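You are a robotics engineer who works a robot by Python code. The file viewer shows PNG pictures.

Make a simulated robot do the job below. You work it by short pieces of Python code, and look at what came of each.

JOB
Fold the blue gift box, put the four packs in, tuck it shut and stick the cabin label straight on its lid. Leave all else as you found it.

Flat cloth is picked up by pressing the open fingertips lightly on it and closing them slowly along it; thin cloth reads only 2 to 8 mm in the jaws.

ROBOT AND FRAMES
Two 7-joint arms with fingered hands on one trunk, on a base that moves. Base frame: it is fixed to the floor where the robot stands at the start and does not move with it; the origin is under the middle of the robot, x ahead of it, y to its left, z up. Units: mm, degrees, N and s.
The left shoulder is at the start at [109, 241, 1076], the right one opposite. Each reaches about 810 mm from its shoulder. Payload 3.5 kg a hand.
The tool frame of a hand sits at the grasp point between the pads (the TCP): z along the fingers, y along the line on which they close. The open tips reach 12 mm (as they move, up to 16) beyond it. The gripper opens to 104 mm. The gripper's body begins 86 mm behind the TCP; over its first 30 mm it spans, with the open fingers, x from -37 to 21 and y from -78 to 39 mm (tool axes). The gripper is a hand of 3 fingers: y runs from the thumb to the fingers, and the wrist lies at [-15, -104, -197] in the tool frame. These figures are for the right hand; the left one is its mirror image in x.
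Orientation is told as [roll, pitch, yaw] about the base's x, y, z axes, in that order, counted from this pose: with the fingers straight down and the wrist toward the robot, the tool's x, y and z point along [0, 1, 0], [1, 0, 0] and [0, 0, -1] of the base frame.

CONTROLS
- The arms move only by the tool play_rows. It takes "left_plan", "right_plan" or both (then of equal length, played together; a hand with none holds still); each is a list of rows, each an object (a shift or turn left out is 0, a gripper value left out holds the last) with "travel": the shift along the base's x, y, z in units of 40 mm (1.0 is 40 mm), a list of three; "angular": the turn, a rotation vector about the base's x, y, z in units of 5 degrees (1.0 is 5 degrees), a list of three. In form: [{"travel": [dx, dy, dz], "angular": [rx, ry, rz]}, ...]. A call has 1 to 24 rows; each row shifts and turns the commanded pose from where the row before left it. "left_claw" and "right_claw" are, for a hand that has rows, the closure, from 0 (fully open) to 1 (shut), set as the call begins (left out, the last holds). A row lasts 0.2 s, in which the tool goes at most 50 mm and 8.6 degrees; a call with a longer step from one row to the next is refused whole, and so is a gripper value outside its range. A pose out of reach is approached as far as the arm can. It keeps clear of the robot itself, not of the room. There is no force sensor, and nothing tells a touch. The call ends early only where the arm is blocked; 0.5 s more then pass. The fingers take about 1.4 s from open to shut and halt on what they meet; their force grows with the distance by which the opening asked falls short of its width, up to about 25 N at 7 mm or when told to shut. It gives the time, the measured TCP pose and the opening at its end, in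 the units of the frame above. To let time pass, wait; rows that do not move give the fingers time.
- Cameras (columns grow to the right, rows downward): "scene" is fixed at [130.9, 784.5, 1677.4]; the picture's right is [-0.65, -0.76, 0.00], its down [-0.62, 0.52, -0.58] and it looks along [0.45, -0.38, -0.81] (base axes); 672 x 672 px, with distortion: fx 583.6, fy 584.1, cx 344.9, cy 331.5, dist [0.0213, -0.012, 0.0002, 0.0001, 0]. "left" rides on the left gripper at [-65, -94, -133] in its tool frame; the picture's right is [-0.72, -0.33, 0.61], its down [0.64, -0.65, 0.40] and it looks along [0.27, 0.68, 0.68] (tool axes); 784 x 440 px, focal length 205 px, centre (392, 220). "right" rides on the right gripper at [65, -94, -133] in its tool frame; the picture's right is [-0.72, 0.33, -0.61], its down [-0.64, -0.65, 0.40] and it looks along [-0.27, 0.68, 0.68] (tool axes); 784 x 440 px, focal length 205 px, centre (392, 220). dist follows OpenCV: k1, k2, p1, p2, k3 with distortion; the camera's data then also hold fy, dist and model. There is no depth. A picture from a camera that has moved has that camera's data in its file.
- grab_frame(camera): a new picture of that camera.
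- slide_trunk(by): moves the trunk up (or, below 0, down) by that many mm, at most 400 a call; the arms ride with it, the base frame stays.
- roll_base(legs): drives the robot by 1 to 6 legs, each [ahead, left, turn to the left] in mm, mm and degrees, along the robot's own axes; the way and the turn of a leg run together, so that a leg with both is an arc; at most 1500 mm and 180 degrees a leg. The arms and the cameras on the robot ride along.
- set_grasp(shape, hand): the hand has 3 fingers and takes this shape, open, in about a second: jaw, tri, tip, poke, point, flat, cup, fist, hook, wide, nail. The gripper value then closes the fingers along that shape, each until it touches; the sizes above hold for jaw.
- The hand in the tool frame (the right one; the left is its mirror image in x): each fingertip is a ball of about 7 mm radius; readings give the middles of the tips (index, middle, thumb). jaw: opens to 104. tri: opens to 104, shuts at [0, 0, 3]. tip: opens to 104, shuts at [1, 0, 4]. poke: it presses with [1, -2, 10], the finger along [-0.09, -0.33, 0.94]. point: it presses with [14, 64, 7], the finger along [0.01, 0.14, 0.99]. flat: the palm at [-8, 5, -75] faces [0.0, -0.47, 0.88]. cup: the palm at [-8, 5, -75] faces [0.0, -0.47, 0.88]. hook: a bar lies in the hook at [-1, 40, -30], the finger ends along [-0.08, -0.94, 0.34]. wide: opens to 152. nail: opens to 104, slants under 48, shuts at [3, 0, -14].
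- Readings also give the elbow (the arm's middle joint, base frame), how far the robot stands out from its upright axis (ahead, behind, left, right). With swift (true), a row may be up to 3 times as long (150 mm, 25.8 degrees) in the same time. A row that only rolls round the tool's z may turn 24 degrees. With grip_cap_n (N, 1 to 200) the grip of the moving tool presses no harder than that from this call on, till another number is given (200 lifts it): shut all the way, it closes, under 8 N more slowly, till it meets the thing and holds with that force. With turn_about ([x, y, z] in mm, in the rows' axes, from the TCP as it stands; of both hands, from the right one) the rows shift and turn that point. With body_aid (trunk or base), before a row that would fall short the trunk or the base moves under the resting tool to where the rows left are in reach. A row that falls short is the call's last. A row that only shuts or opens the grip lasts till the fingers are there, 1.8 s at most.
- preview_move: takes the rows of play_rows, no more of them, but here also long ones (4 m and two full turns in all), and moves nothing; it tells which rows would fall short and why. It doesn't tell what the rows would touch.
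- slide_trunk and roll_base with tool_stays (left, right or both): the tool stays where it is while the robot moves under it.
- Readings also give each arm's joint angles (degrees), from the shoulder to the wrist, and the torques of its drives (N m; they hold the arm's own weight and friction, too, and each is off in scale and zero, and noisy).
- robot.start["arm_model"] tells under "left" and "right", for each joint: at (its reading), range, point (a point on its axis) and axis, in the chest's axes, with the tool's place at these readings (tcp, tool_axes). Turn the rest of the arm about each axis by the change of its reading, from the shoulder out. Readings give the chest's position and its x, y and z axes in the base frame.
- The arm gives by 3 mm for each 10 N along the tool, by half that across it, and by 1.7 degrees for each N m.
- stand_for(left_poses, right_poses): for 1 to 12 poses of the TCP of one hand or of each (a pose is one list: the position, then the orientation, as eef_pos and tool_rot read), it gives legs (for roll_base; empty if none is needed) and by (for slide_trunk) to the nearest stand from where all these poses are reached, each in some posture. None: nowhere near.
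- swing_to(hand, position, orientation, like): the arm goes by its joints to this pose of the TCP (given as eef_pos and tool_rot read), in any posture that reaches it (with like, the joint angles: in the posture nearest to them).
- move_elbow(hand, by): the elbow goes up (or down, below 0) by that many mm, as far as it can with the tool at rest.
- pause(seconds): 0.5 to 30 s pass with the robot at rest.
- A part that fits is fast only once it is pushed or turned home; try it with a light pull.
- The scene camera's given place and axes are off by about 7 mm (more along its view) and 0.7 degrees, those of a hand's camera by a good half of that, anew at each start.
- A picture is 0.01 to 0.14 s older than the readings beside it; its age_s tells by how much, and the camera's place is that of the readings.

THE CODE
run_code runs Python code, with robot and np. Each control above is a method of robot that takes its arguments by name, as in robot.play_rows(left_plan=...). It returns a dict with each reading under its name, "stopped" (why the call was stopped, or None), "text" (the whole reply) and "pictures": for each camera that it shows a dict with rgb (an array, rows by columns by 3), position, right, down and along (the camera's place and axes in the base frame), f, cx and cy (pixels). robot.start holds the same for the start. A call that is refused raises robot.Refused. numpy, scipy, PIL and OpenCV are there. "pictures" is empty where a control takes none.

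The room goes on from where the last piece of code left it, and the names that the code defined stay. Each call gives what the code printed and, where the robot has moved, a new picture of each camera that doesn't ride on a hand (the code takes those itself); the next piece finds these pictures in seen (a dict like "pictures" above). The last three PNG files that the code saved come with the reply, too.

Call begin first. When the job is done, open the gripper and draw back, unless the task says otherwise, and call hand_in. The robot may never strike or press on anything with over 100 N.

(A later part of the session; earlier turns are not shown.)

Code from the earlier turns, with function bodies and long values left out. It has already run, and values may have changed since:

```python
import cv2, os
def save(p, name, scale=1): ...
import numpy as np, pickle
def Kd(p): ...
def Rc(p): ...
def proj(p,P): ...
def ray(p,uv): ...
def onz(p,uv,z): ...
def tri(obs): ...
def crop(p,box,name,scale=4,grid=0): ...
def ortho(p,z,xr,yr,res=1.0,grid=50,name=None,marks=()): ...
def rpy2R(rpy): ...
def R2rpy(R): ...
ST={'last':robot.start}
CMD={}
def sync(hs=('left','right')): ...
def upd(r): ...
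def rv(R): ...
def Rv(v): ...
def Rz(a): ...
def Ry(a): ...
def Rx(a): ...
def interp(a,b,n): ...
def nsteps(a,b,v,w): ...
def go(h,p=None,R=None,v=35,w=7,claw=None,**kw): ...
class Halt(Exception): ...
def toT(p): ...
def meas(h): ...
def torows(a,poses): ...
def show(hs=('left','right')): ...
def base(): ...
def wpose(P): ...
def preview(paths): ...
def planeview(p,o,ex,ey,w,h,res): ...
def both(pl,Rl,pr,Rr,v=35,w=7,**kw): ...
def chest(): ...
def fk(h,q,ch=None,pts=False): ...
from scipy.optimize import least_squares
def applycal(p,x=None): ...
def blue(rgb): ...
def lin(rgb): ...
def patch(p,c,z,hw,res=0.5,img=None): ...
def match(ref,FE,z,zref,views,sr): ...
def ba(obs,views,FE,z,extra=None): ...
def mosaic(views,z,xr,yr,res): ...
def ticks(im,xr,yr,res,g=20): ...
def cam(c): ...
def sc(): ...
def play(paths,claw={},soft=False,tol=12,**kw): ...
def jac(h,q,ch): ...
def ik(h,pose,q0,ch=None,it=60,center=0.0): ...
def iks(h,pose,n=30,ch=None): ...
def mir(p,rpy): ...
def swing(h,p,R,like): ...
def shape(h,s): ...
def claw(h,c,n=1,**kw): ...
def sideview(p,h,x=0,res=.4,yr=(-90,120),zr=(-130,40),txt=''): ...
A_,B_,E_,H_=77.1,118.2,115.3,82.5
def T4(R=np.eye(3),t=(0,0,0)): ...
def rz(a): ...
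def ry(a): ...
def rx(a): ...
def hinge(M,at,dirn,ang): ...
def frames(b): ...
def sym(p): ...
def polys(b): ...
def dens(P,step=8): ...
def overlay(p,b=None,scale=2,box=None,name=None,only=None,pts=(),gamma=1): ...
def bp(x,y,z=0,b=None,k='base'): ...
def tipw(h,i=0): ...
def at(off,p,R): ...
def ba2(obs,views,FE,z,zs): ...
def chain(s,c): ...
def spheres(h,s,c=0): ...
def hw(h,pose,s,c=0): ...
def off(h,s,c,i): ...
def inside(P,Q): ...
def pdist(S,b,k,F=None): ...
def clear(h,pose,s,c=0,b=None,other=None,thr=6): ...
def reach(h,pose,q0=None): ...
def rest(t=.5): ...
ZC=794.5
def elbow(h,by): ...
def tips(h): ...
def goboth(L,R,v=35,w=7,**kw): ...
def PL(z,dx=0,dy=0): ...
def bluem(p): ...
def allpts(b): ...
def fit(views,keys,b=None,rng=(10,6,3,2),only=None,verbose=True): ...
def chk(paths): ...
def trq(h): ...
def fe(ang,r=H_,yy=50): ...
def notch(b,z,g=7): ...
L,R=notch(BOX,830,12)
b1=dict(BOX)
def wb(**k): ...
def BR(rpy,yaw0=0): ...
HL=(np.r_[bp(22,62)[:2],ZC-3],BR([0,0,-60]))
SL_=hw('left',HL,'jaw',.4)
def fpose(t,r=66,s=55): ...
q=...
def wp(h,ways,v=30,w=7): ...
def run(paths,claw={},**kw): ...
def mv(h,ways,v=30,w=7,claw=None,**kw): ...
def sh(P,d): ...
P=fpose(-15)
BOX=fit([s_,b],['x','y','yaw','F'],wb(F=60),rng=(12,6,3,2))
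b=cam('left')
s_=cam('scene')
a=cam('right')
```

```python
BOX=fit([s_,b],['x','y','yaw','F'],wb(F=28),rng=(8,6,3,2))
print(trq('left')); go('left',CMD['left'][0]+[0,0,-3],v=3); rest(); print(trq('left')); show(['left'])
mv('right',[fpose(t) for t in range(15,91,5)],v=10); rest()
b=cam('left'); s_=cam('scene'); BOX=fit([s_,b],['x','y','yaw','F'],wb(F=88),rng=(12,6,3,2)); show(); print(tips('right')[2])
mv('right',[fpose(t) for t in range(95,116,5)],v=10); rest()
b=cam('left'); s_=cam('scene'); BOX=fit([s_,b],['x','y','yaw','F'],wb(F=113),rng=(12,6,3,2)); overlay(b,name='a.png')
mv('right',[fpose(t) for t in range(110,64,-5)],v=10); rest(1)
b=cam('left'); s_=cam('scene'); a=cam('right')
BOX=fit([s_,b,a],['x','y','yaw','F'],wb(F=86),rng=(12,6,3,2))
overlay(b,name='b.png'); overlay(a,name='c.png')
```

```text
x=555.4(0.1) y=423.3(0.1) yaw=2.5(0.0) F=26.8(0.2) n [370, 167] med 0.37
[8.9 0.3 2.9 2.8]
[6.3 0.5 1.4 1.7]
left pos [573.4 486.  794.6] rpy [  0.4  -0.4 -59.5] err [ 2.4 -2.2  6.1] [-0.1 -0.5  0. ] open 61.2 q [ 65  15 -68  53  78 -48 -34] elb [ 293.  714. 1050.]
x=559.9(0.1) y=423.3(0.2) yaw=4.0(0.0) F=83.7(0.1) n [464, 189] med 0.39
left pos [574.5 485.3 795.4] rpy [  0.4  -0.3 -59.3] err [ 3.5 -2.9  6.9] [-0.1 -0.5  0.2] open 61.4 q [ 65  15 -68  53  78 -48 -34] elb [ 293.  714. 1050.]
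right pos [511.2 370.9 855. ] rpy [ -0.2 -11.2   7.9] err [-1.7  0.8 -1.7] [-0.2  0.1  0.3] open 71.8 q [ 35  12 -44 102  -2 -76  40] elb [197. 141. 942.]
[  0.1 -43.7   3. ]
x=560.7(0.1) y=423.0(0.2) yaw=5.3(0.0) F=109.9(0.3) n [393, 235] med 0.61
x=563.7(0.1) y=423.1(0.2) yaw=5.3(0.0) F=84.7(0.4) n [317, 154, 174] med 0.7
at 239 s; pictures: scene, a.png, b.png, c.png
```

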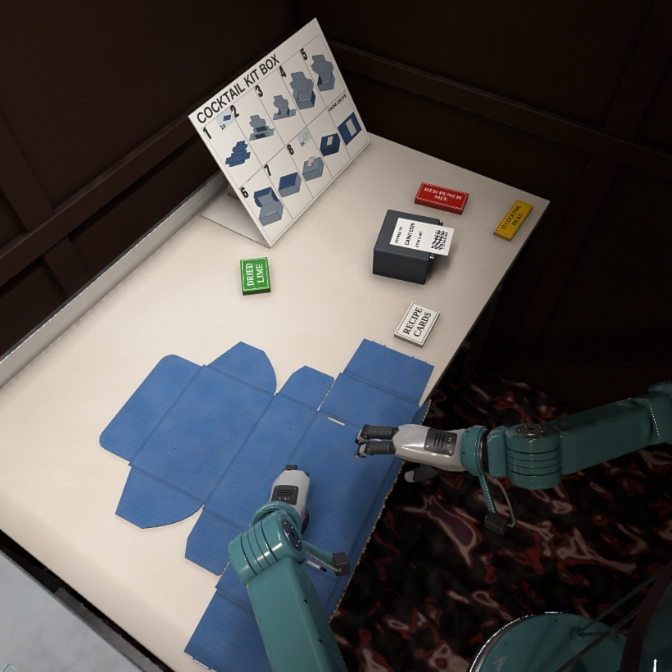

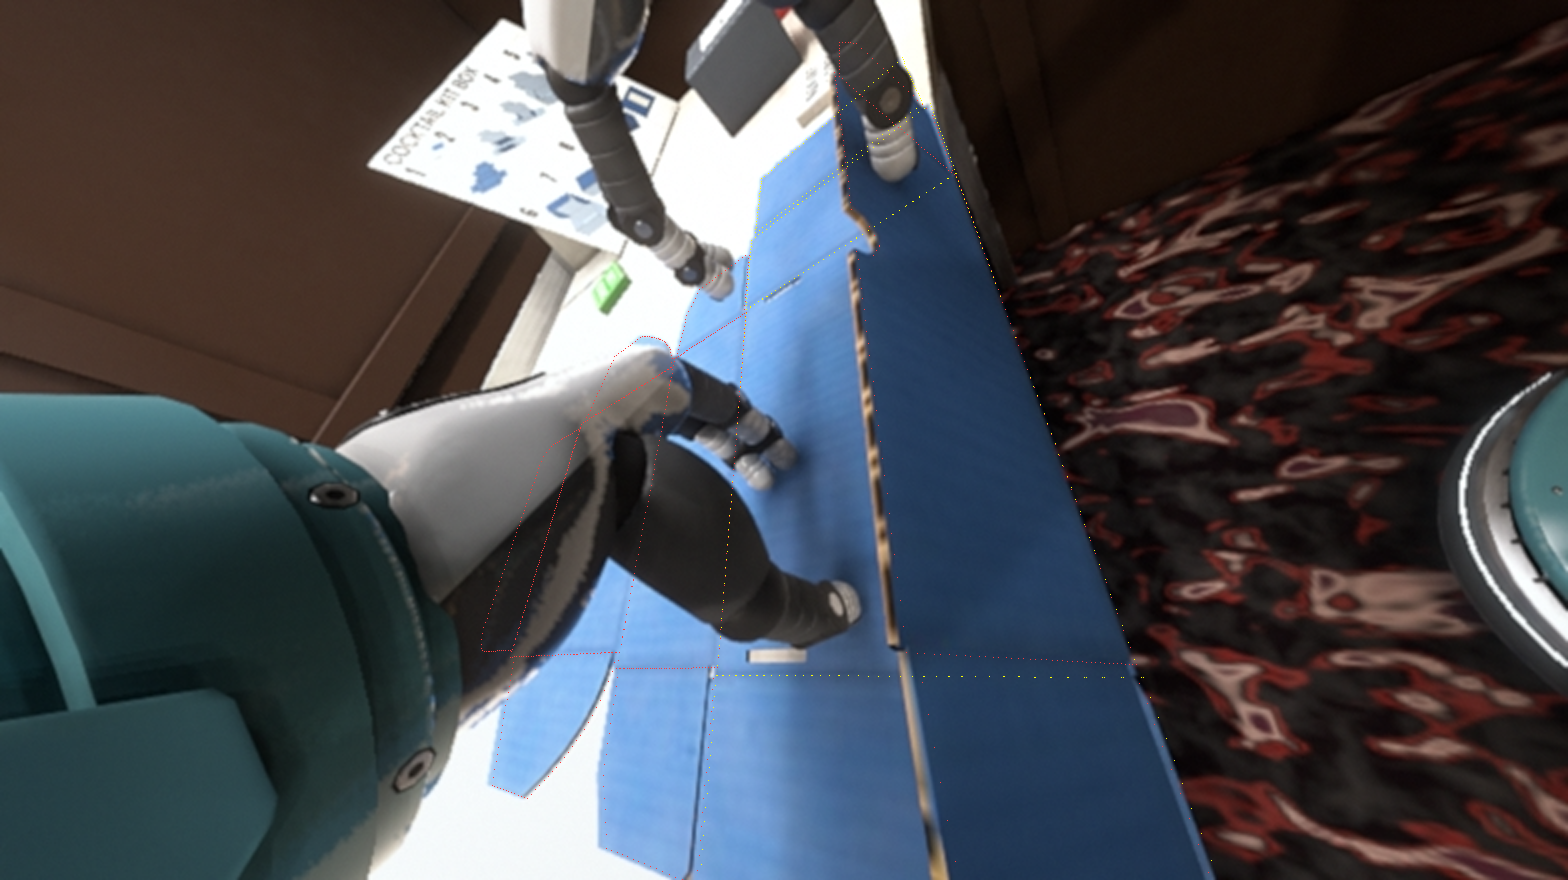

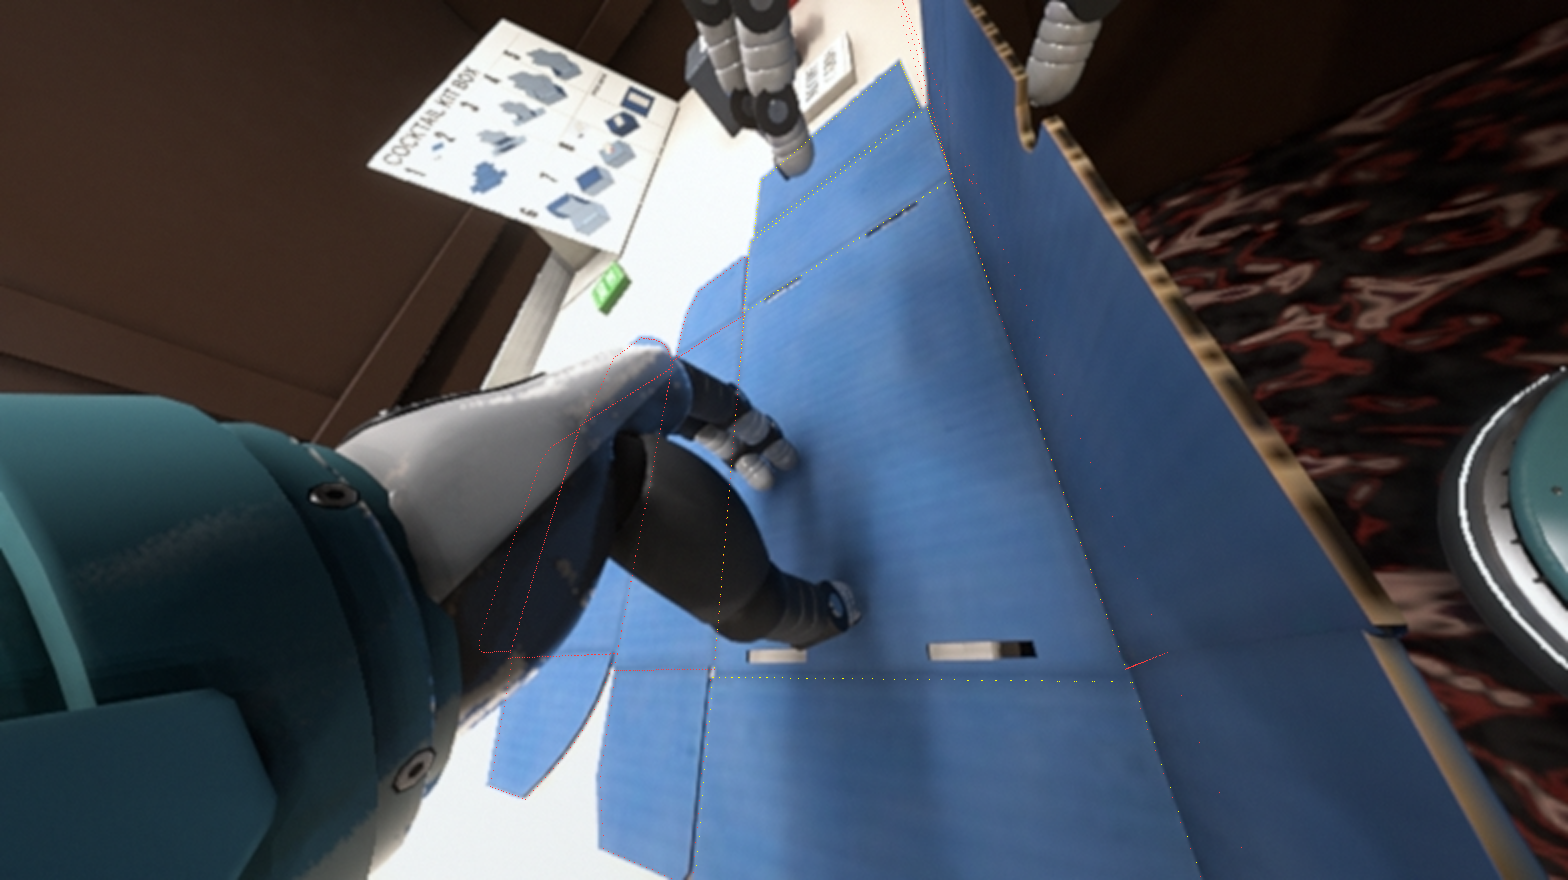

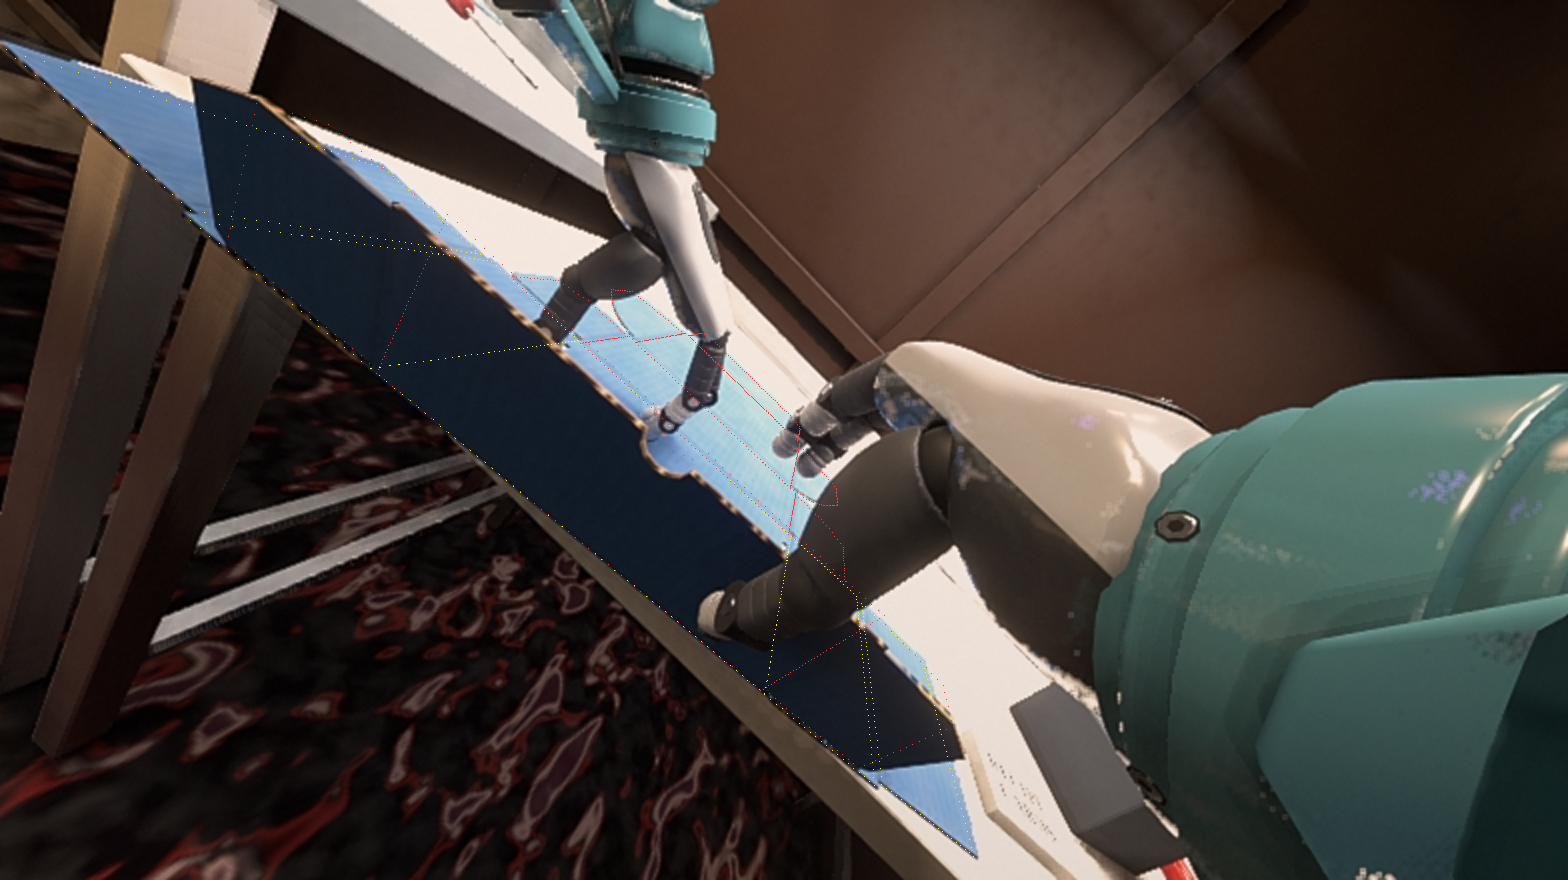

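```python
def solve(keys,obs,b=None):
    b=dict(BOX if b is None else b)
    def f(x):
        bb=dict(b); bb.update(zip(keys,x)); return np.concatenate([proj(p,bp(*l,b=bb,k=k))-np.array(uv) for p,k,l,uv in obs])
    s=least_squares(f,[b[k] for k in keys]); b.update(zip(keys,[float(v) for v in s.x])); print(dict(zip(keys,s.x.round(1).tolist())),s.fun.round(1)); return b
print(tri([(b,(1390/2,628/2)),(a,(398/2,205/2))]), bp(-A_,E_))
b2=solve(['F'],[(b,'F',(H_,-E_,0),(1390/2,628/2)),(a,'F',(H_,-E_,0),(398/2,205/2))])
BOX=fit([s_,b,a],['x','y','yaw','F'],b2,rng=(4,3,2))
overlay(a,name='c.png'); show(); print(trq('right'))
```

```text
(array([451.4, 527.2, 861.2]), [0.6, 0.6]) [476.2 530.7 780. ]
{'F': 72.8} [-0.2 10.4 -1.   2.7]
x=563.6(0.1) y=422.9(0.2) yaw=5.4(0.0) F=73.5(0.1) n [363, 192, 191] med 0.61
left pos [574.6 485.1 795.3] rpy [  0.2  -0.4 -59.4] err [ 3.5 -3.1  6.8] [-0.2 -0.4  0.1] open 60.6 q [ 65  15 -68  53  78 -48 -34] elb [ 291.  717. 1053.]
right pos [488.2 366.5 857. ] rpy [  0.1 -27.2  13. ] err [-1.   0.1 -0.5] [ 0.1 -0.1 -0.1] open 74.1 q [ 26  21 -49 112 -16 -58  49] elb [144.  92. 933.]
[ 9.2 -0.8  2.5  4.4]
at 239 s; pictures: c.png
```

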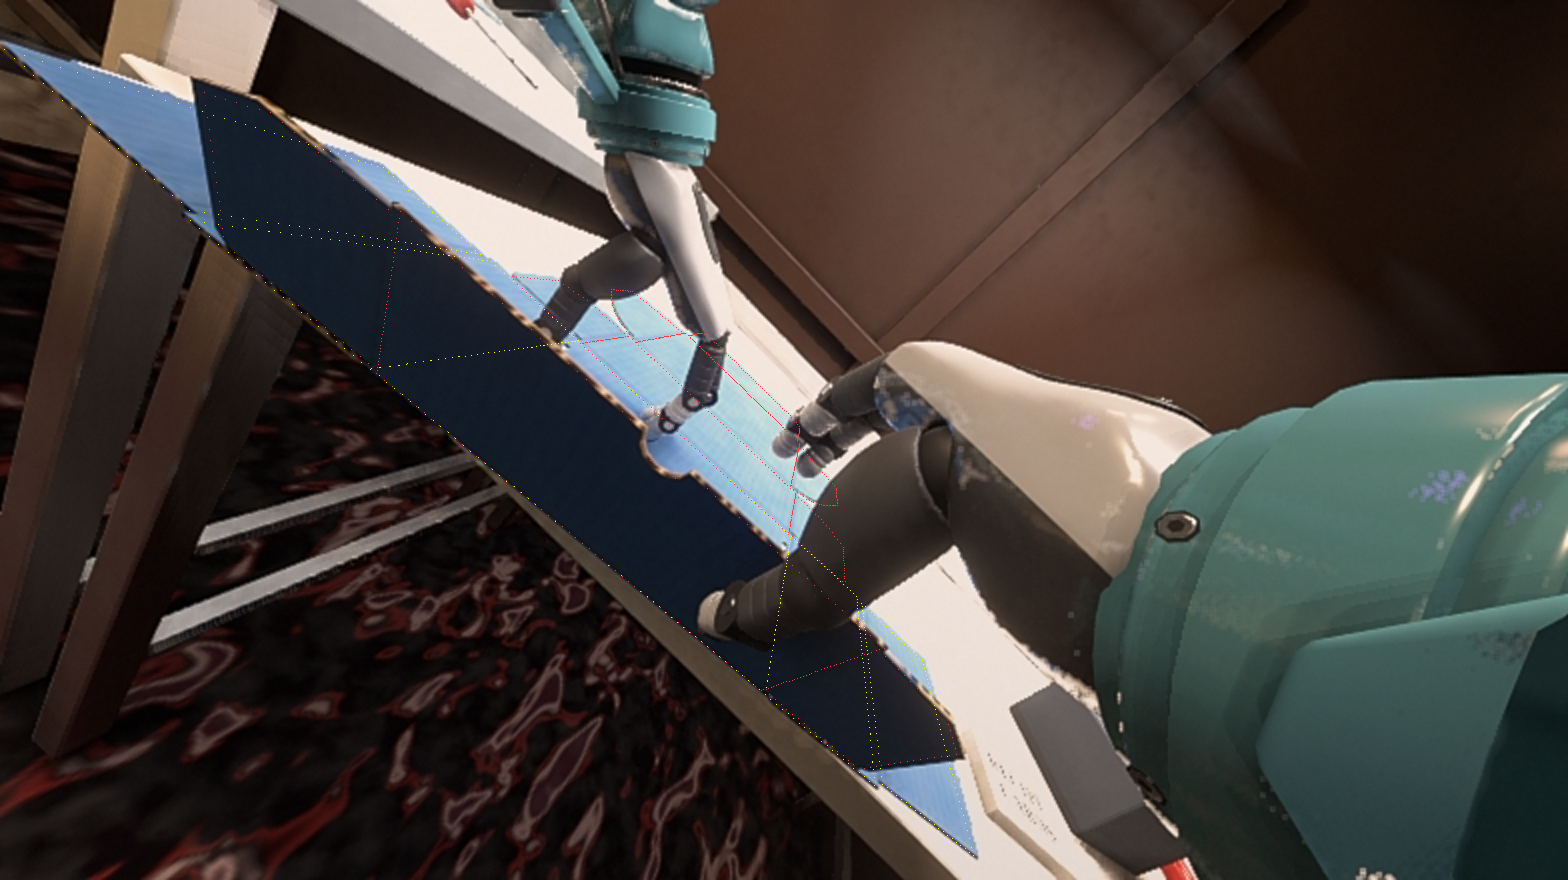

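```python
BOX['z']=780.7
def touch(h,R,s,c,b,k,r,sy,fi=0,side=-1,gap=0):
    F=frames(b); n=F[k][:3,2]*side; o=off(h,s,c,fi); p=bp(r,sy,0,b,k)
    for d in np.arange(70,0,-.5):
        P=at(o,p+n*d,R); S,N=hw(h,P,s,c)
        if pdist(S,b,k,F).min()<0.5+gap: return P
    return P
def drive(a,l=0,t=0,**kw):
    r=upd(robot.roll_base(legs=[[a,l,t]],**kw)); sync(); print('base',base(),r['text'].split('time_s:')[0].strip())
mv('right',[sh(CMD['right'],[-10,-20,70])]); mv('left',[sh(CMD['left'],[0,0,30]),sh(CMD['left'],[-30,20,130])])
mv('right',[sh(CMD['right'],[-60,-30,20])],claw=1)
drive(70)
BOX=fit([cam('scene'),cam('left'),cam('right')],['x','y','yaw','F'],rng=(5,3,2))
HL=(np.r_[bp(42,12)[:2],ZC-4],BR([0,0,-80])); SL_=hw('left',HL,'jaw',.3); print(reach('left',HL))
def fpose(t): return touch('right',BR([0,-30,15]),'jaw',1,wb(F=t),'F',62,22)
for t in (60,75,90,110,131):
    P=fpose(t); print(t,P[0],reach('right',P),clear('right',P,'jaw',1,wb(F=t),SL_),'|',clear('left',HL,'jaw',.3,wb(F=t)))
```

```text
base (array([ 41.1, 422.9]), 0.1999999999999993) 
x=561.9(0.1) y=422.5(0.1) yaw=5.4(0.0) F=74.4(0.1) n [304, 285, 431] med 0.38
q[ 61  10 -61  55  75 -57 -46] e0 m33
60 [420.1 379.9 816.6] q[  2  28 -53 125 -37 -49  54] e0 m19 F:middle1/0.5 | base:middletip/-2.2 table:middletip/0.2
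75 [440.8 381.8 834.7] q[  5  26 -51 126 -31 -52  50] e0 m18 F:middle1/0.2 | base:middletip/-2.2 table:middletip/0.2
90 [462.8 383.9 844.2] q[  9  25 -50 124 -27 -53  48] e0 m20 F:middle1/0.3 | base:middletip/-2.2 table:middletip/0.2
110 [490.3 386.5 845.9] q[ 14  24 -50 121 -23 -52  47] e0 m23 F:middle2/0.5 | base:middletip/-2.2 table:middletip/0.2
131 [516.4 388.9 836.2] q[ 18  23 -50 115 -21 -50  48] e0 m29 F:middletip/0.3 | base:middletip/-2.2 table:middletip/0.2
at 245 s; pictures: scene
```

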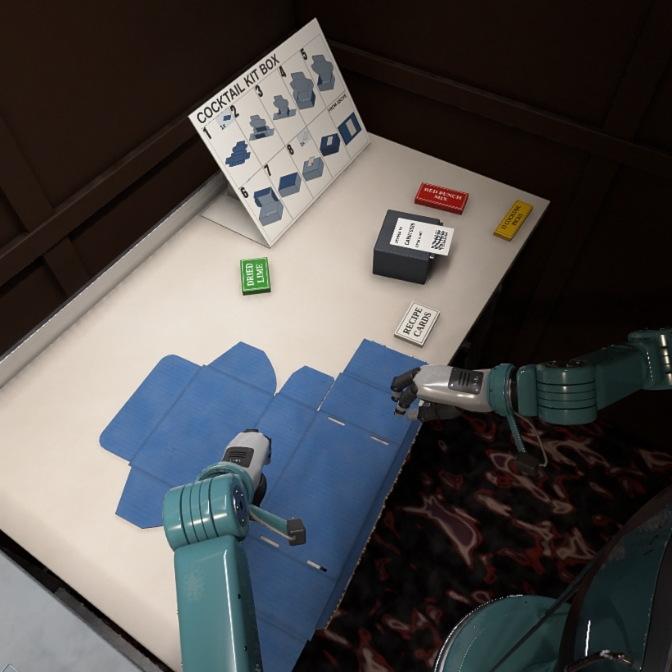

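```python
def scan(views,key,vals,keys=('x','y','yaw'),b=None):
    b=dict(BOX if b is None else b); BM=[bluem(p).clip(0,1) for p in views]; sc_=[]
    for v in vals:
        b[key]=v; t=0
        for p,bm in zip(views,BM):
            m=np.zeros(bm.shape,np.uint8)
            for k,Q in polys(b).items():
                u=proj(p,dens(Q,15)); u=u[u[:,0]>-5000]
                if len(u)>2: cv2.fillPoly(m,[np.clip(np.round(u*8),-1e5,1e5).astype(np.int32)],1,shift=3)
            t+=((bm-.5)*m).sum()
        sc_.append(t)
    b[key]=float(vals[int(np.argmax(sc_))]); return b
def look(hs=('scene','left','right')): return [cam(c) for c in hs]
mv('left',[sh(HL,[0,0,110]),sh(HL,[0,0,12])],claw=.3); mv('left',[HL],v=6)
P=fpose(60); mv('right',[sh(P,[-10,0,90]),P])
mv('right',[fpose(t) for t in range(65,130,4)],v=8); rest(1)
V=look(); BOX=fit(V,['x','y','yaw','F'],wb(F=126),rng=(8,5,3,2)); overlay(V[1],name='a.png'); show()
mv('right',[fpose(t) for t in range(120,69,-10)],v=14); rest(1)
V=look(); BOX=fit(V,['x','y','yaw','F'],scan(V,'F',np.arange(70,110,2.)),rng=(5,3,2)); overlay(V[1],name='b.png'); overlay(V[2],name='c.png')
```

```text
x=564.6(0.1) y=422.2(0.2) yaw=6.3(0.0) F=120.6(0.4) n [409, 145, 190] med 0.39
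left pos [604.5 437.1 795.2] rpy [  0.1  -0.2 -74.6] err [ 1.8 -1.3  4.7] [-0.2 -0.1  0. ] open 70.4 q [ 64  11 -66  55  79 -55 -46] elb [ 363.  697. 1039.]
right pos [513.  388.5 839.6] rpy [ -0.1 -30.   20.6] err [-1.5 -0.3  2.3] [-0.1 -0.   0.2] open 0.0 q [ 22  26 -55 116 -22 -52  53] elb [192.  71. 932.]
x=565.7(0.1) y=422.2(0.1) yaw=6.4(0.0) F=87.5(0.1) n [333, 144, 180] med 0.39
at 259 s; pictures: scene, a.png, b.png, c.png
```

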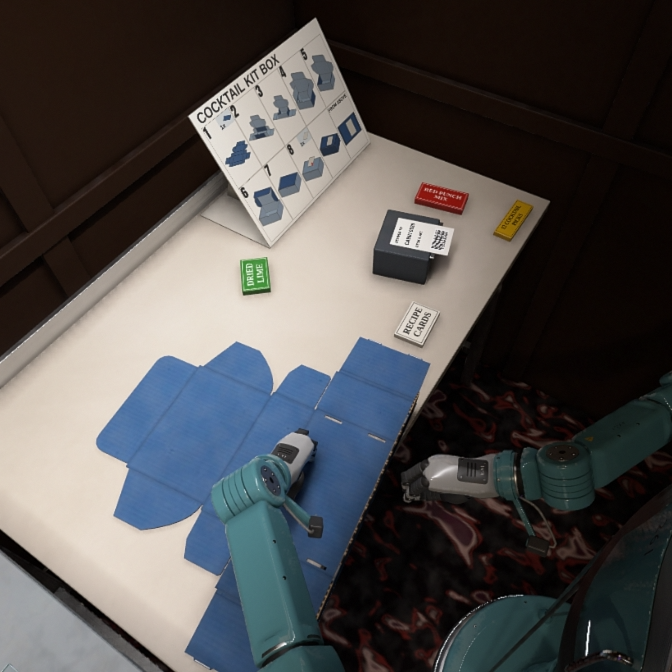

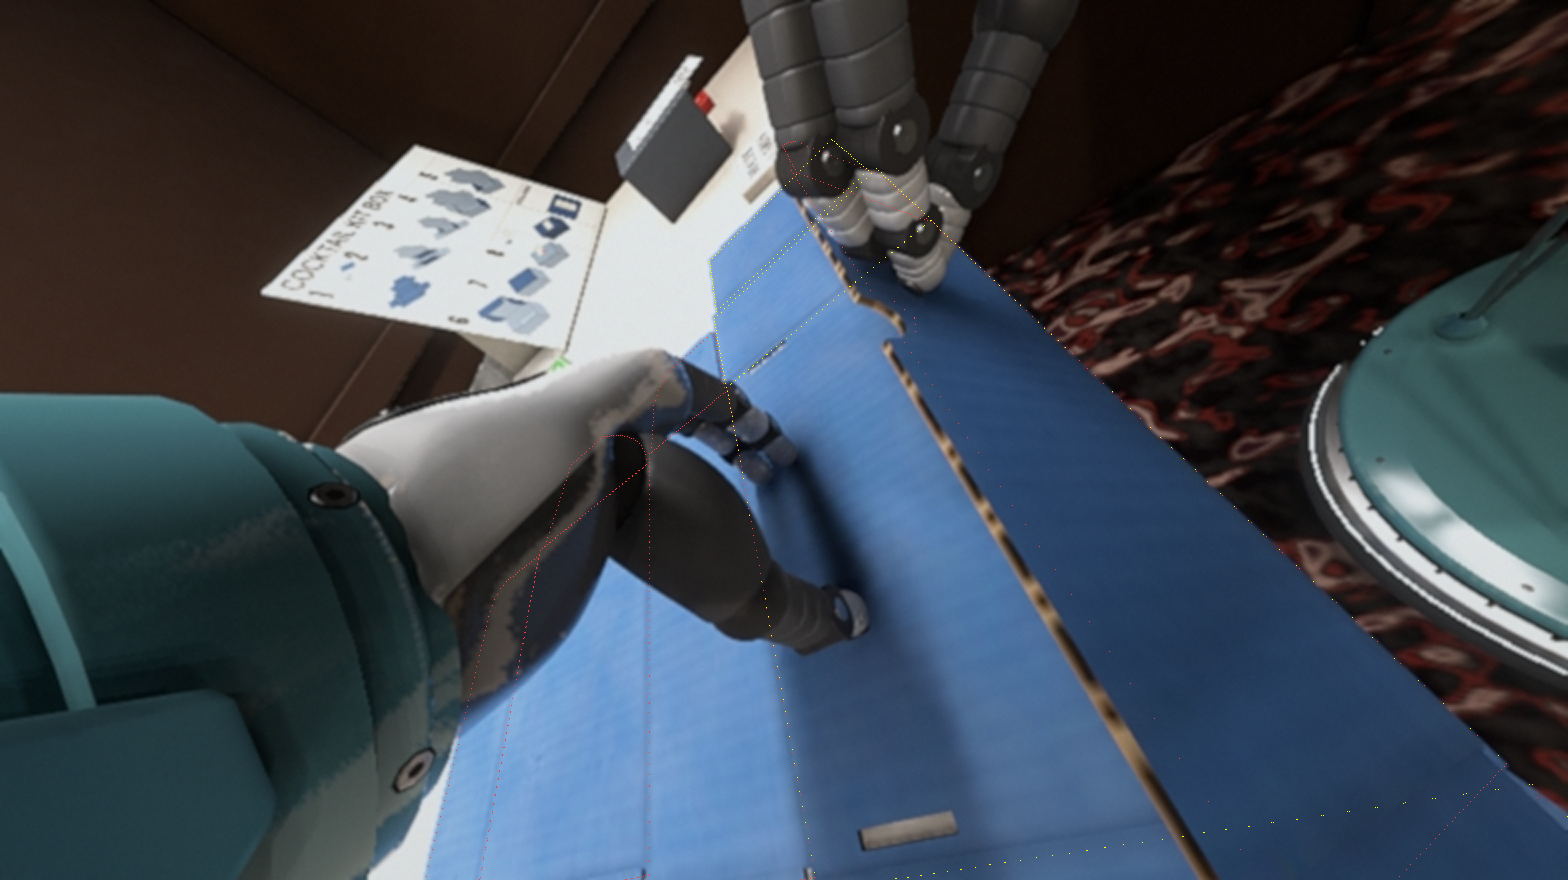

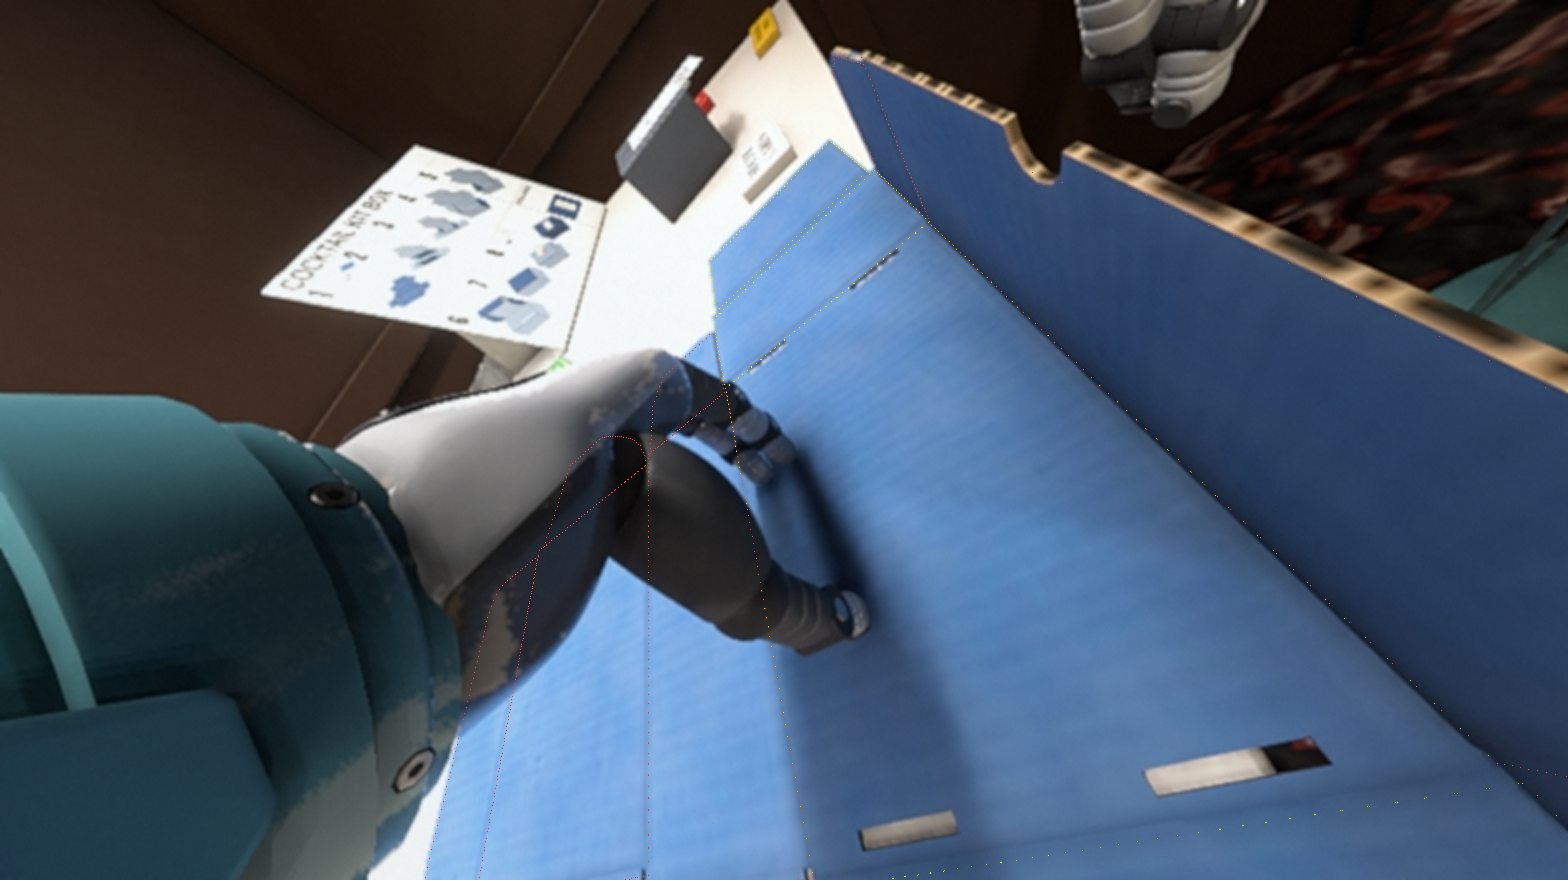

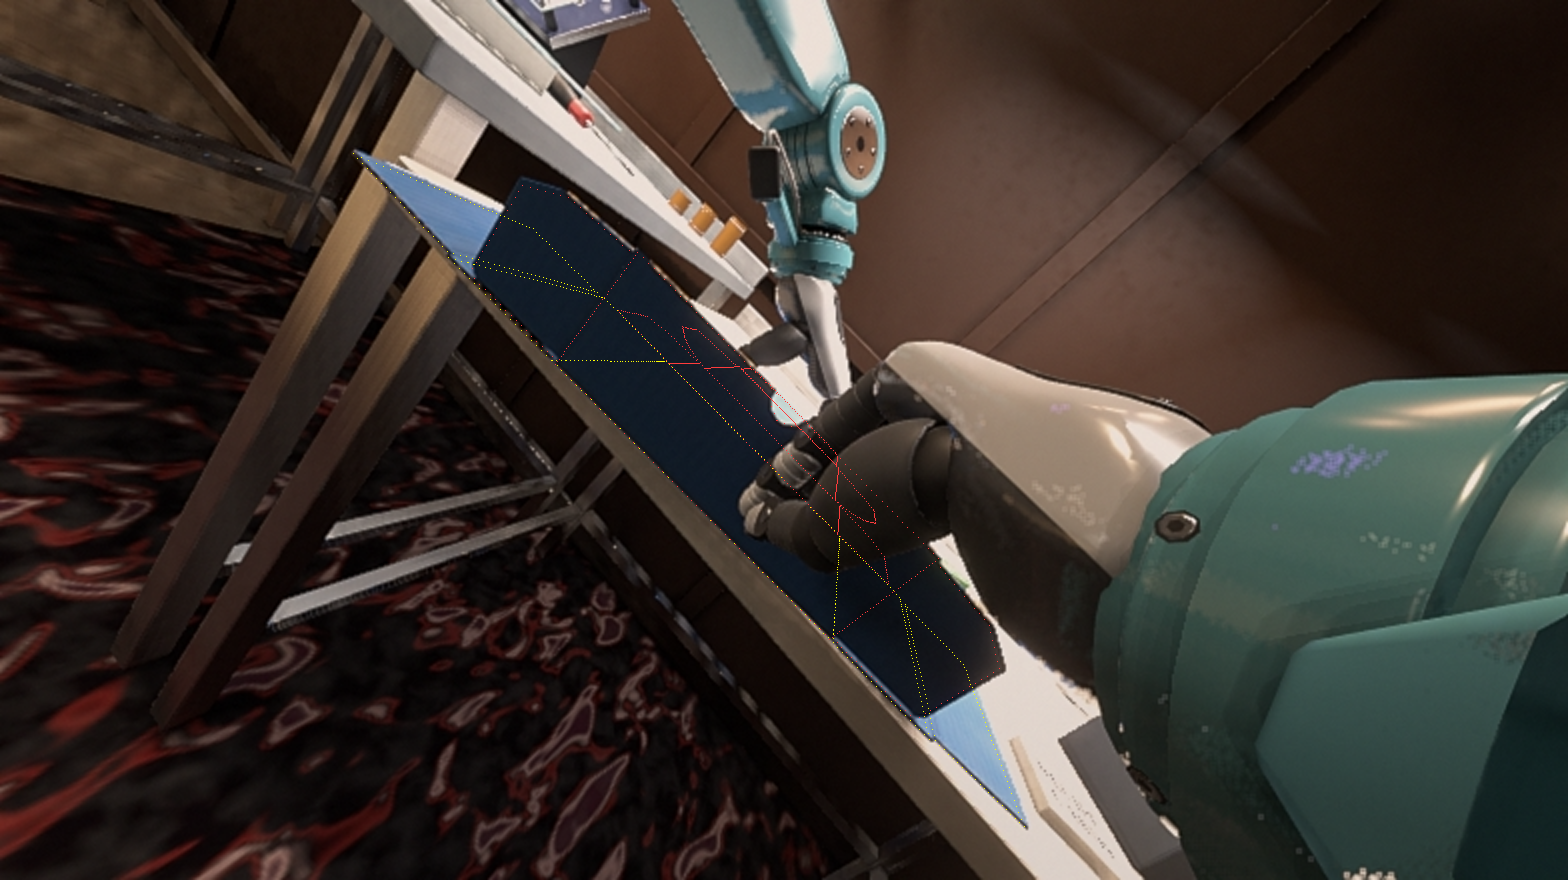

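```python
def tavg(h,n=6):
    T=[]
    for i in range(n): rest(.5); T.append(ST['last'][h+'_joint torques'])
    return np.mean(T,0)
def Jt(h,p=None):
    q=ST['last'][h+'_joint angles']; t,R,P,A=fk(h,q,pts=True); p=t if p is None else p
    return np.cross(A,(p-P)/1000)
mv('right',[fpose(62)],v=10)
rec=[]
for t in (72,82,100,110,120):
    mv('right',[fpose(t)],v=6); T=tavg('right',5); n=frames(wb(F=t))['F'][:3,2]
    with np.printoptions(precision=2): print(t,T,'per N',Jt('right',tipw('right',1))@n,meas('right')[0]-CMD['right'][0],tips('right')[1])
mv('right',[fpose(t) for t in range(110,69,-10)],v=14); rest(1)
V=look(); BOX=fit(V,['x','y','yaw','F'],rng=(5,3,2))
```

```text
72 [ 4.78  0.32  1.65  4.59 -0.47  0.42  0.19] per N [ 0.45 -0.09  0.36  0.09 -0.14  0.04 -0.  ] [-0.72 -0.58  1.54] [-7.7  0.4  1.8]
82 [ 5.57  0.14  1.87  4.68 -0.45  0.44  0.18] per N [ 0.4  -0.05  0.34  0.   -0.13  0.03 -0.01] [0.62 0.24 1.92] [-7.7  0.4  1.8]
100 [ 6.68 -0.2   2.38  4.57 -0.53  0.49  0.21] per N [ 0.28  0.02  0.26 -0.14 -0.09 -0.   -0.01] [-1.94 -0.25  0.87] [-7.7  0.4  1.8]
110 [ 7.24  0.05  2.66  4.17 -0.55  0.35  0.17] per N [ 0.2   0.06  0.21 -0.2  -0.06 -0.02 -0.01] [-2.12 -0.65  1.8 ] [-7.7  0.4  1.8]
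120 [ 8.34 -0.24  3.27  4.1  -0.71  0.47  0.2 ] per N [ 0.1   0.09  0.15 -0.26 -0.04 -0.04 -0.01] [-1.73 -1.42  1.34] [-7.7  0.4  1.8]
x=565.6(0.1) y=422.1(0.1) yaw=6.4(0.0) F=89.7(0.1) n [408, 147, 184] med 0.41
at 281 s; pictures: scene
```

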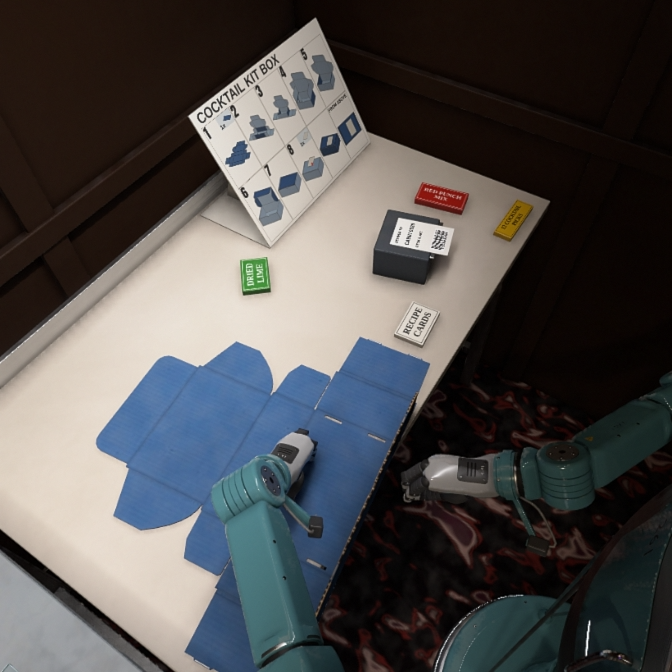

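```python
mv('right',[sh(CMD['right'],[-10,-40,110])]); mv('left',[sh(CMD['left'],[0,0,30]),sh(CMD['left'],[-30,40,130])])
shape('left','point'); shape('right','point'); drive(70); rest(1)
ol=tips('left')[0]; orr=tips('right')[0]; Rl=rpy2R([0,0,-20]); Rr=rpy2R([0,0,20])
def mv2(ways,v=30,w=7,claw={},**kw):
    pl=[];pr=[]; a,b=CMD['left'],CMD['right']
    for L,R in ways:
        n=max(nsteps(a,L,v,w),nsteps(b,R,v,w)); pl+=interp(a,L,n); pr+=interp(b,R,n); a,b=L,R
    return run({'left':pl,'right':pr},claw,**kw)
mv2([notch(BOX,900,12)]); V=look(); BOX=fit(V,['x','y','yaw','F'],rng=(5,3,2))
L,R=notch(BOX,784,12); print(clear('left',L,'point'),'|',clear('right',R,'point'))
mv2([notch(BOX,795,12)],v=25); mv2([notch(BOX,784,12),notch(BOX,784,5.5)],v=4)
b1=wb(x=549,y=425,yaw=0); mv2([notch(b1,784,5.5)],v=6); rest()
mv2([notch(b1,786,11)],v=5); mv2([notch(b1,900,11)],v=25)
V=look(); BOX=fit(V,['x','y','yaw','F'],b1,rng=(8,5,3,2)); show(); overlay(V[2],name='a.png')
```

```text
right hand would fall short: row 4 (row 4: joint 4 at its end (1 is at the shoulder); short by 25.0 mm and 0.0 degrees; the last pose is in reach with the trunk moved by 50.0 mm; with body_aid the robot looks for a place from which the rows are in reach)
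right fingertips at the last pose, as now bent (base frame): [[304.0, 460.0, 940.0], [310.0, 446.0, 939.0], [303.0, 451.0, 939.0]]
Traceback (most recent call last):
  File "code41", line 2, in <module>
    mv('right',[sh(CMD['right'],[-10,-40,110])]); mv('left',[sh(CMD['left'],[0,0,30]),sh(CMD['left'],[-30,40,130])])
    ~~^^^^^^^^^^^^^^^^^^^^^^^^^^^^^^^^^^^^^^^^^^
  File "code35", line 10, in mv
    def mv(h,ways,v=30,w=7,claw=None,**kw): return run({h:wp(h,ways,v,w)},{h:claw},**kw)
                                                   ~~~^^^^^^^^^^^^^^^^^^^^^^^^^^^^^^^^^^
  File "code35", line 8, in run
    if t!='ok': print(t); raise Halt('preview')
                          ^^^^^^^^^^^^^^^^^^^^^
Halt: preview
at 281 s; pictures: scene
```

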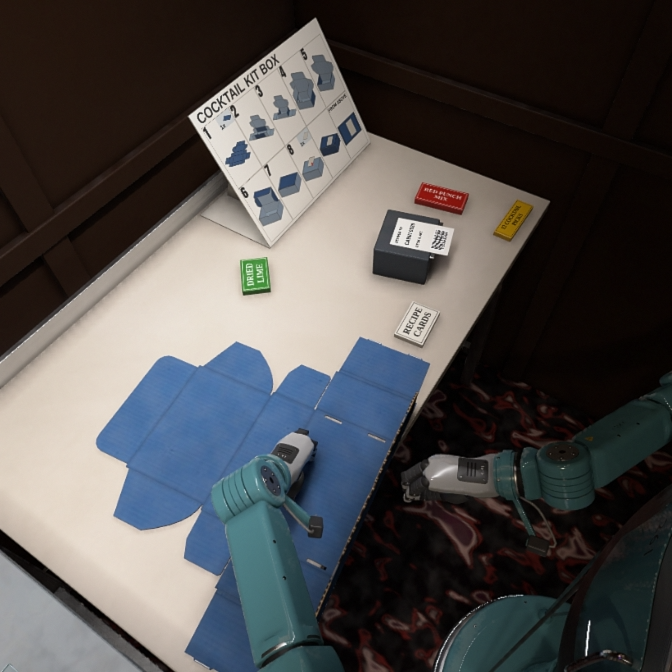

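```python
mv('right',[sh(CMD['right'],[10,0,70]),(np.array([520,280,920.]),rpy2R([0,-20,20]))]); mv('left',[sh(CMD['left'],[0,0,30]),sh(CMD['left'],[-20,40,120])])
shape('left','point'); shape('right','point'); drive(40); rest(1)
ol=tips('left')[0]; orr=tips('right')[0]; Rl=rpy2R([0,0,-20]); Rr=rpy2R([0,0,20])
def mv2(ways,v=30,w=7,claw={},**kw):
    pl=[];pr=[]; a,b=CMD['left'],CMD['right']
    for L,R in ways:
        n=max(nsteps(a,L,v,w),nsteps(b,R,v,w)); pl+=interp(a,L,n); pr+=interp(b,R,n); a,b=L,R
    return run({'left':pl,'right':pr},claw,**kw)
mv2([notch(BOX,900,12)]); V=look(); BOX=fit(V,['x','y','yaw','F'],rng=(5,3,2))
L,R=notch(BOX,784,12); print(clear('left',L,'point'),'|',clear('right',R,'point'))
mv2([notch(BOX,795,12)],v=25); mv2([notch(BOX,784,12),notch(BOX,784,5.5)],v=4)
b1=wb(x=549,y=425,yaw=0); mv2([notch(b1,784,5.5)],v=6); rest()
mv2([notch(b1,786,11)],v=5); mv2([notch(b1,900,11)],v=25)
V=look(); BOX=fit(V,['x','y','yaw','F'],b1,rng=(8,5,3,2)); show(); overlay(V[2],name='a.png')
```

```text
base (array([ 80.2, 421.5]), 0.0) 
x=565.1(0.0) y=422.5(0.1) yaw=6.3(0.0) F=89.9(0.0) n [385, 299, 425] med 0.36
BL:indextip/3.1 SL:index2/4.4 table:indextip/-4.4 | BR:indextip/3.0 SR:indextip/4.5 table:indextip/-3.7
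x=548.1(0.1) y=428.5(0.1) yaw=-0.9(0.0) F=90.3(0.1) n [413, 382, 456] med 0.59
left pos [584.1 655.1 899.1] rpy [ -0.4  -0.1 -19.9] err [ 1.4 -1.5 -0.2] [-0.4  0.   0.1] open 0.0 q [ 54  56 -57 114  48 -63  34] elb [ 291.  902. 1084.]
right pos [582.6 193.1 898.8] rpy [-0.   0.2 20.2] err [ 0.1 -0.5 -1.2] [-0.1  0.2  0.2] open 0.0 q [ 43  51 -42 115  45 -71  28] elb [ 283.  -38. 1047.]
at 301 s; pictures: scene, a.png
```

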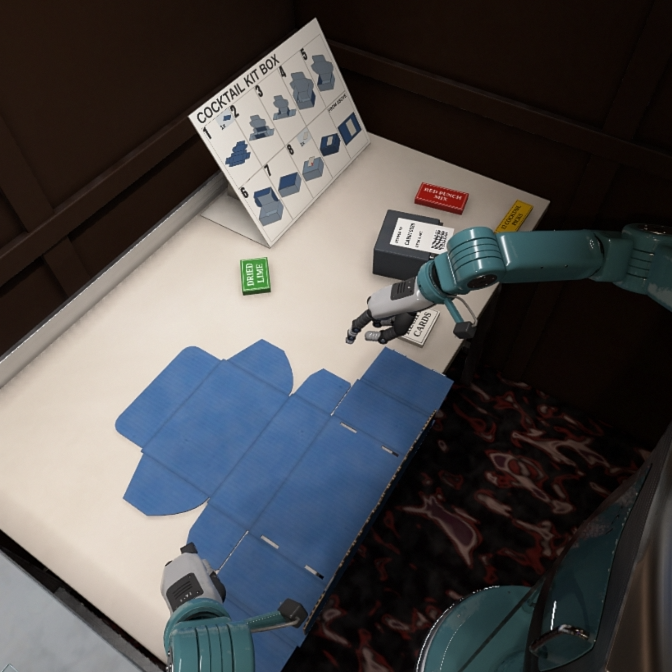

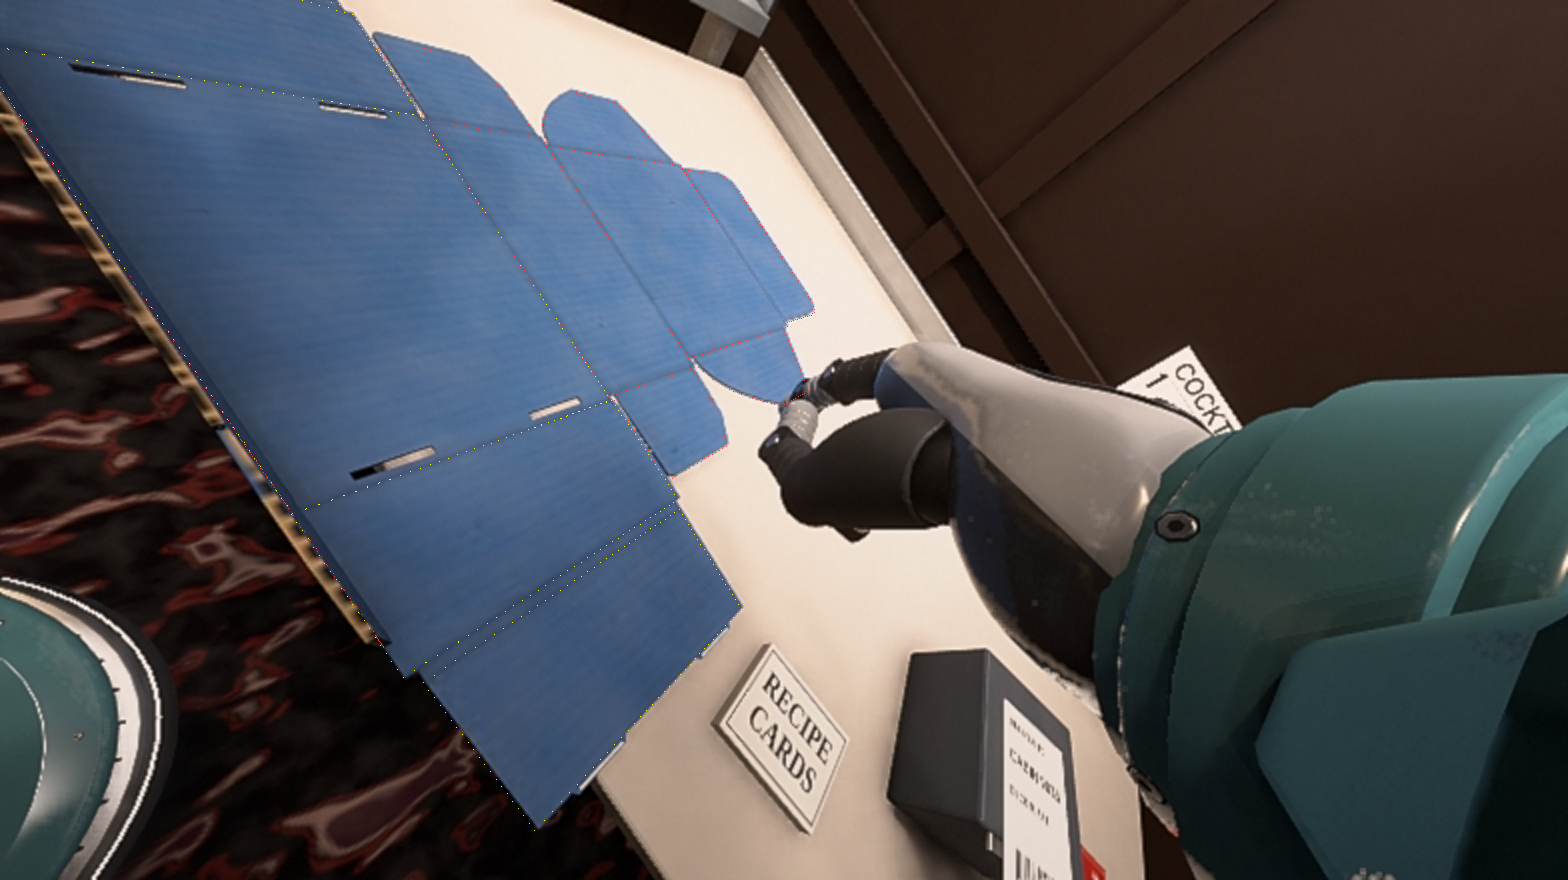

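```python
def tilt(t,b=None):
    b=dict(BOX if b is None else b); c=bp(A_,0,0,b)
    R=rz(b['yaw'])@ry(t); p=c-A_*R[:,0]; b.update(x=p[0],y=p[1],z=p[2],pitch=t,Bk=t); return b
def ground(h,R,s,c,xy,z=782.5,o=np.zeros(3)):
    P=at(o,[xy[0],xy[1],900],R); S,N=hw(h,P,s,c); return sh(P,[0,0,z-(S[:,2]-S[:,3]).min()])
def chs(dx=0,dz=0,dy=0): c=chest(); return (c[0]+[dx,dy,dz],c[1])
def reach(h,pose,q0=None,ch=None):
    q,e,m,P=ik(h,pose,ST['last'][h+'_joint angles'] if q0 is None else q0,ch,center=1); return f'q{q.round().astype(int)} e{e:.0f} m{m:.0f}'
for yaw,roll,yy in ((-90,-25,65),(-75,-30,65),(-90,-35,70),(-60,-35,65)):
    HL=ground('left',BR([roll,0,yaw]),'jaw',.3,bp(A_+55,yy)[:2])
    print(yaw,roll,reach('left',HL,ch=chs(120,-60)),[ (t,clear('left',HL,'jaw',.3,tilt(t),thr=15).replace('Bk:','')) for t in (60,70,80)])
Rr=BR([0,-70,45])
for t in (-6,0,10,30,60,80):
    P=at(orr,bp(-A_+14,-15,-9,tilt(t)),Rr); print(t,P[0],reach('right',P,ch=chs(120,-60)),clear('right',P,'point',0,tilt(max(t,0)),hw('left',HL,'jaw',.3)))
```

```text
-90 -25 q[ 68  15 -63  52 101 -86 -54] e0 m29 [(60, 'middletip/0.8 Ld:middle2/12.8 BL:thumbtip/7.0 table:middletip/3.2'), (70, 'middletip/0.8 Ld:middle2/12.8 FL:cam/6.5 BL:thumbtip/7.0 table:middletip/3.2'), (80, 'middletip/0.8 Ld:middle2/12.8 FL:cam/-17.4 BL:thumbtip/7.0 table:middletip/3.2')]
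-75 -30 q[ 63  20 -58  60  99 -80 -39] e0 m35 [(60, 'middletip/0.8 Ld:middletip/4.5 BL:thumbtip/8.5 table:middletip/3.2'), (70, 'middletip/0.8 Ld:middletip/4.5 FL:cam/-6.3 BL:thumbtip/8.5 table:middletip/3.2'), (80, 'middletip/0.8 Ld:middletip/4.5 FL:cam/-17.3 BL:thumbtip/8.5 table:middletip/3.2')]
-90 -35 q[ 72   4 -57  25  98 -98 -62] e0 m17 [(60, 'middletip/0.8 Ld:middle2/12.9 BL:thumbtip/7.2 table:middletip/3.2'), (70, 'middletip/0.8 Ld:middle2/12.9 BL:thumbtip/7.2 table:middletip/3.2'), (80, 'middletip/0.8 Ld:middle2/12.9 FL:cam/6.0 BL:thumbtip/7.2 table:middletip/3.2')]
-60 -35 q[ 56  24 -52  69  96 -74 -24] e0 m41 [(60, 'middletip/0.8 Ld:middletip/0.8 FL:cam/9.6 BL:thumbtip/11.6 table:middletip/3.2'), (70, 'middletip/0.8 Ld:middletip/0.8 FL:cam/-19.9 BL:thumbtip/11.6 table:middletip/3.2'), (80, 'middletip/0.8 Ld:middletip/0.8 FL:cam/-15.9 BL:thumbtip/11.6 table:middletip/3.2')]
-6 [479.7 390.5 697.8] q[-13  22 -40  81   2  55   0] e0 m45 
0 [478.  390.5 712.4] q[-15  23 -40  86   2  53   0] e0 m46 base:index2/-0.9 F:index1/-0.6
10 [478.6 390.5 736.9] q[-18  25 -38  94   1  48   1] e0 m48 base:indextip/0.8 F:index2/1.5
30 [492.3 390.3 783.7] q[-21  26 -34 106  -1  39   5] e0 m38 base:indextip/0.7 F:index2/5.2
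60 [540.3 389.5 838.3] q[-18  26 -29 116  -8  26  17] e0 m28 base:indextip/0.7
80 [585.  388.8 857.9] q[-10  26 -29 116  -9  21  23] e0 m28 base:indextip/0.7
at 301 s; pictures: none, as the robot has not moved
```

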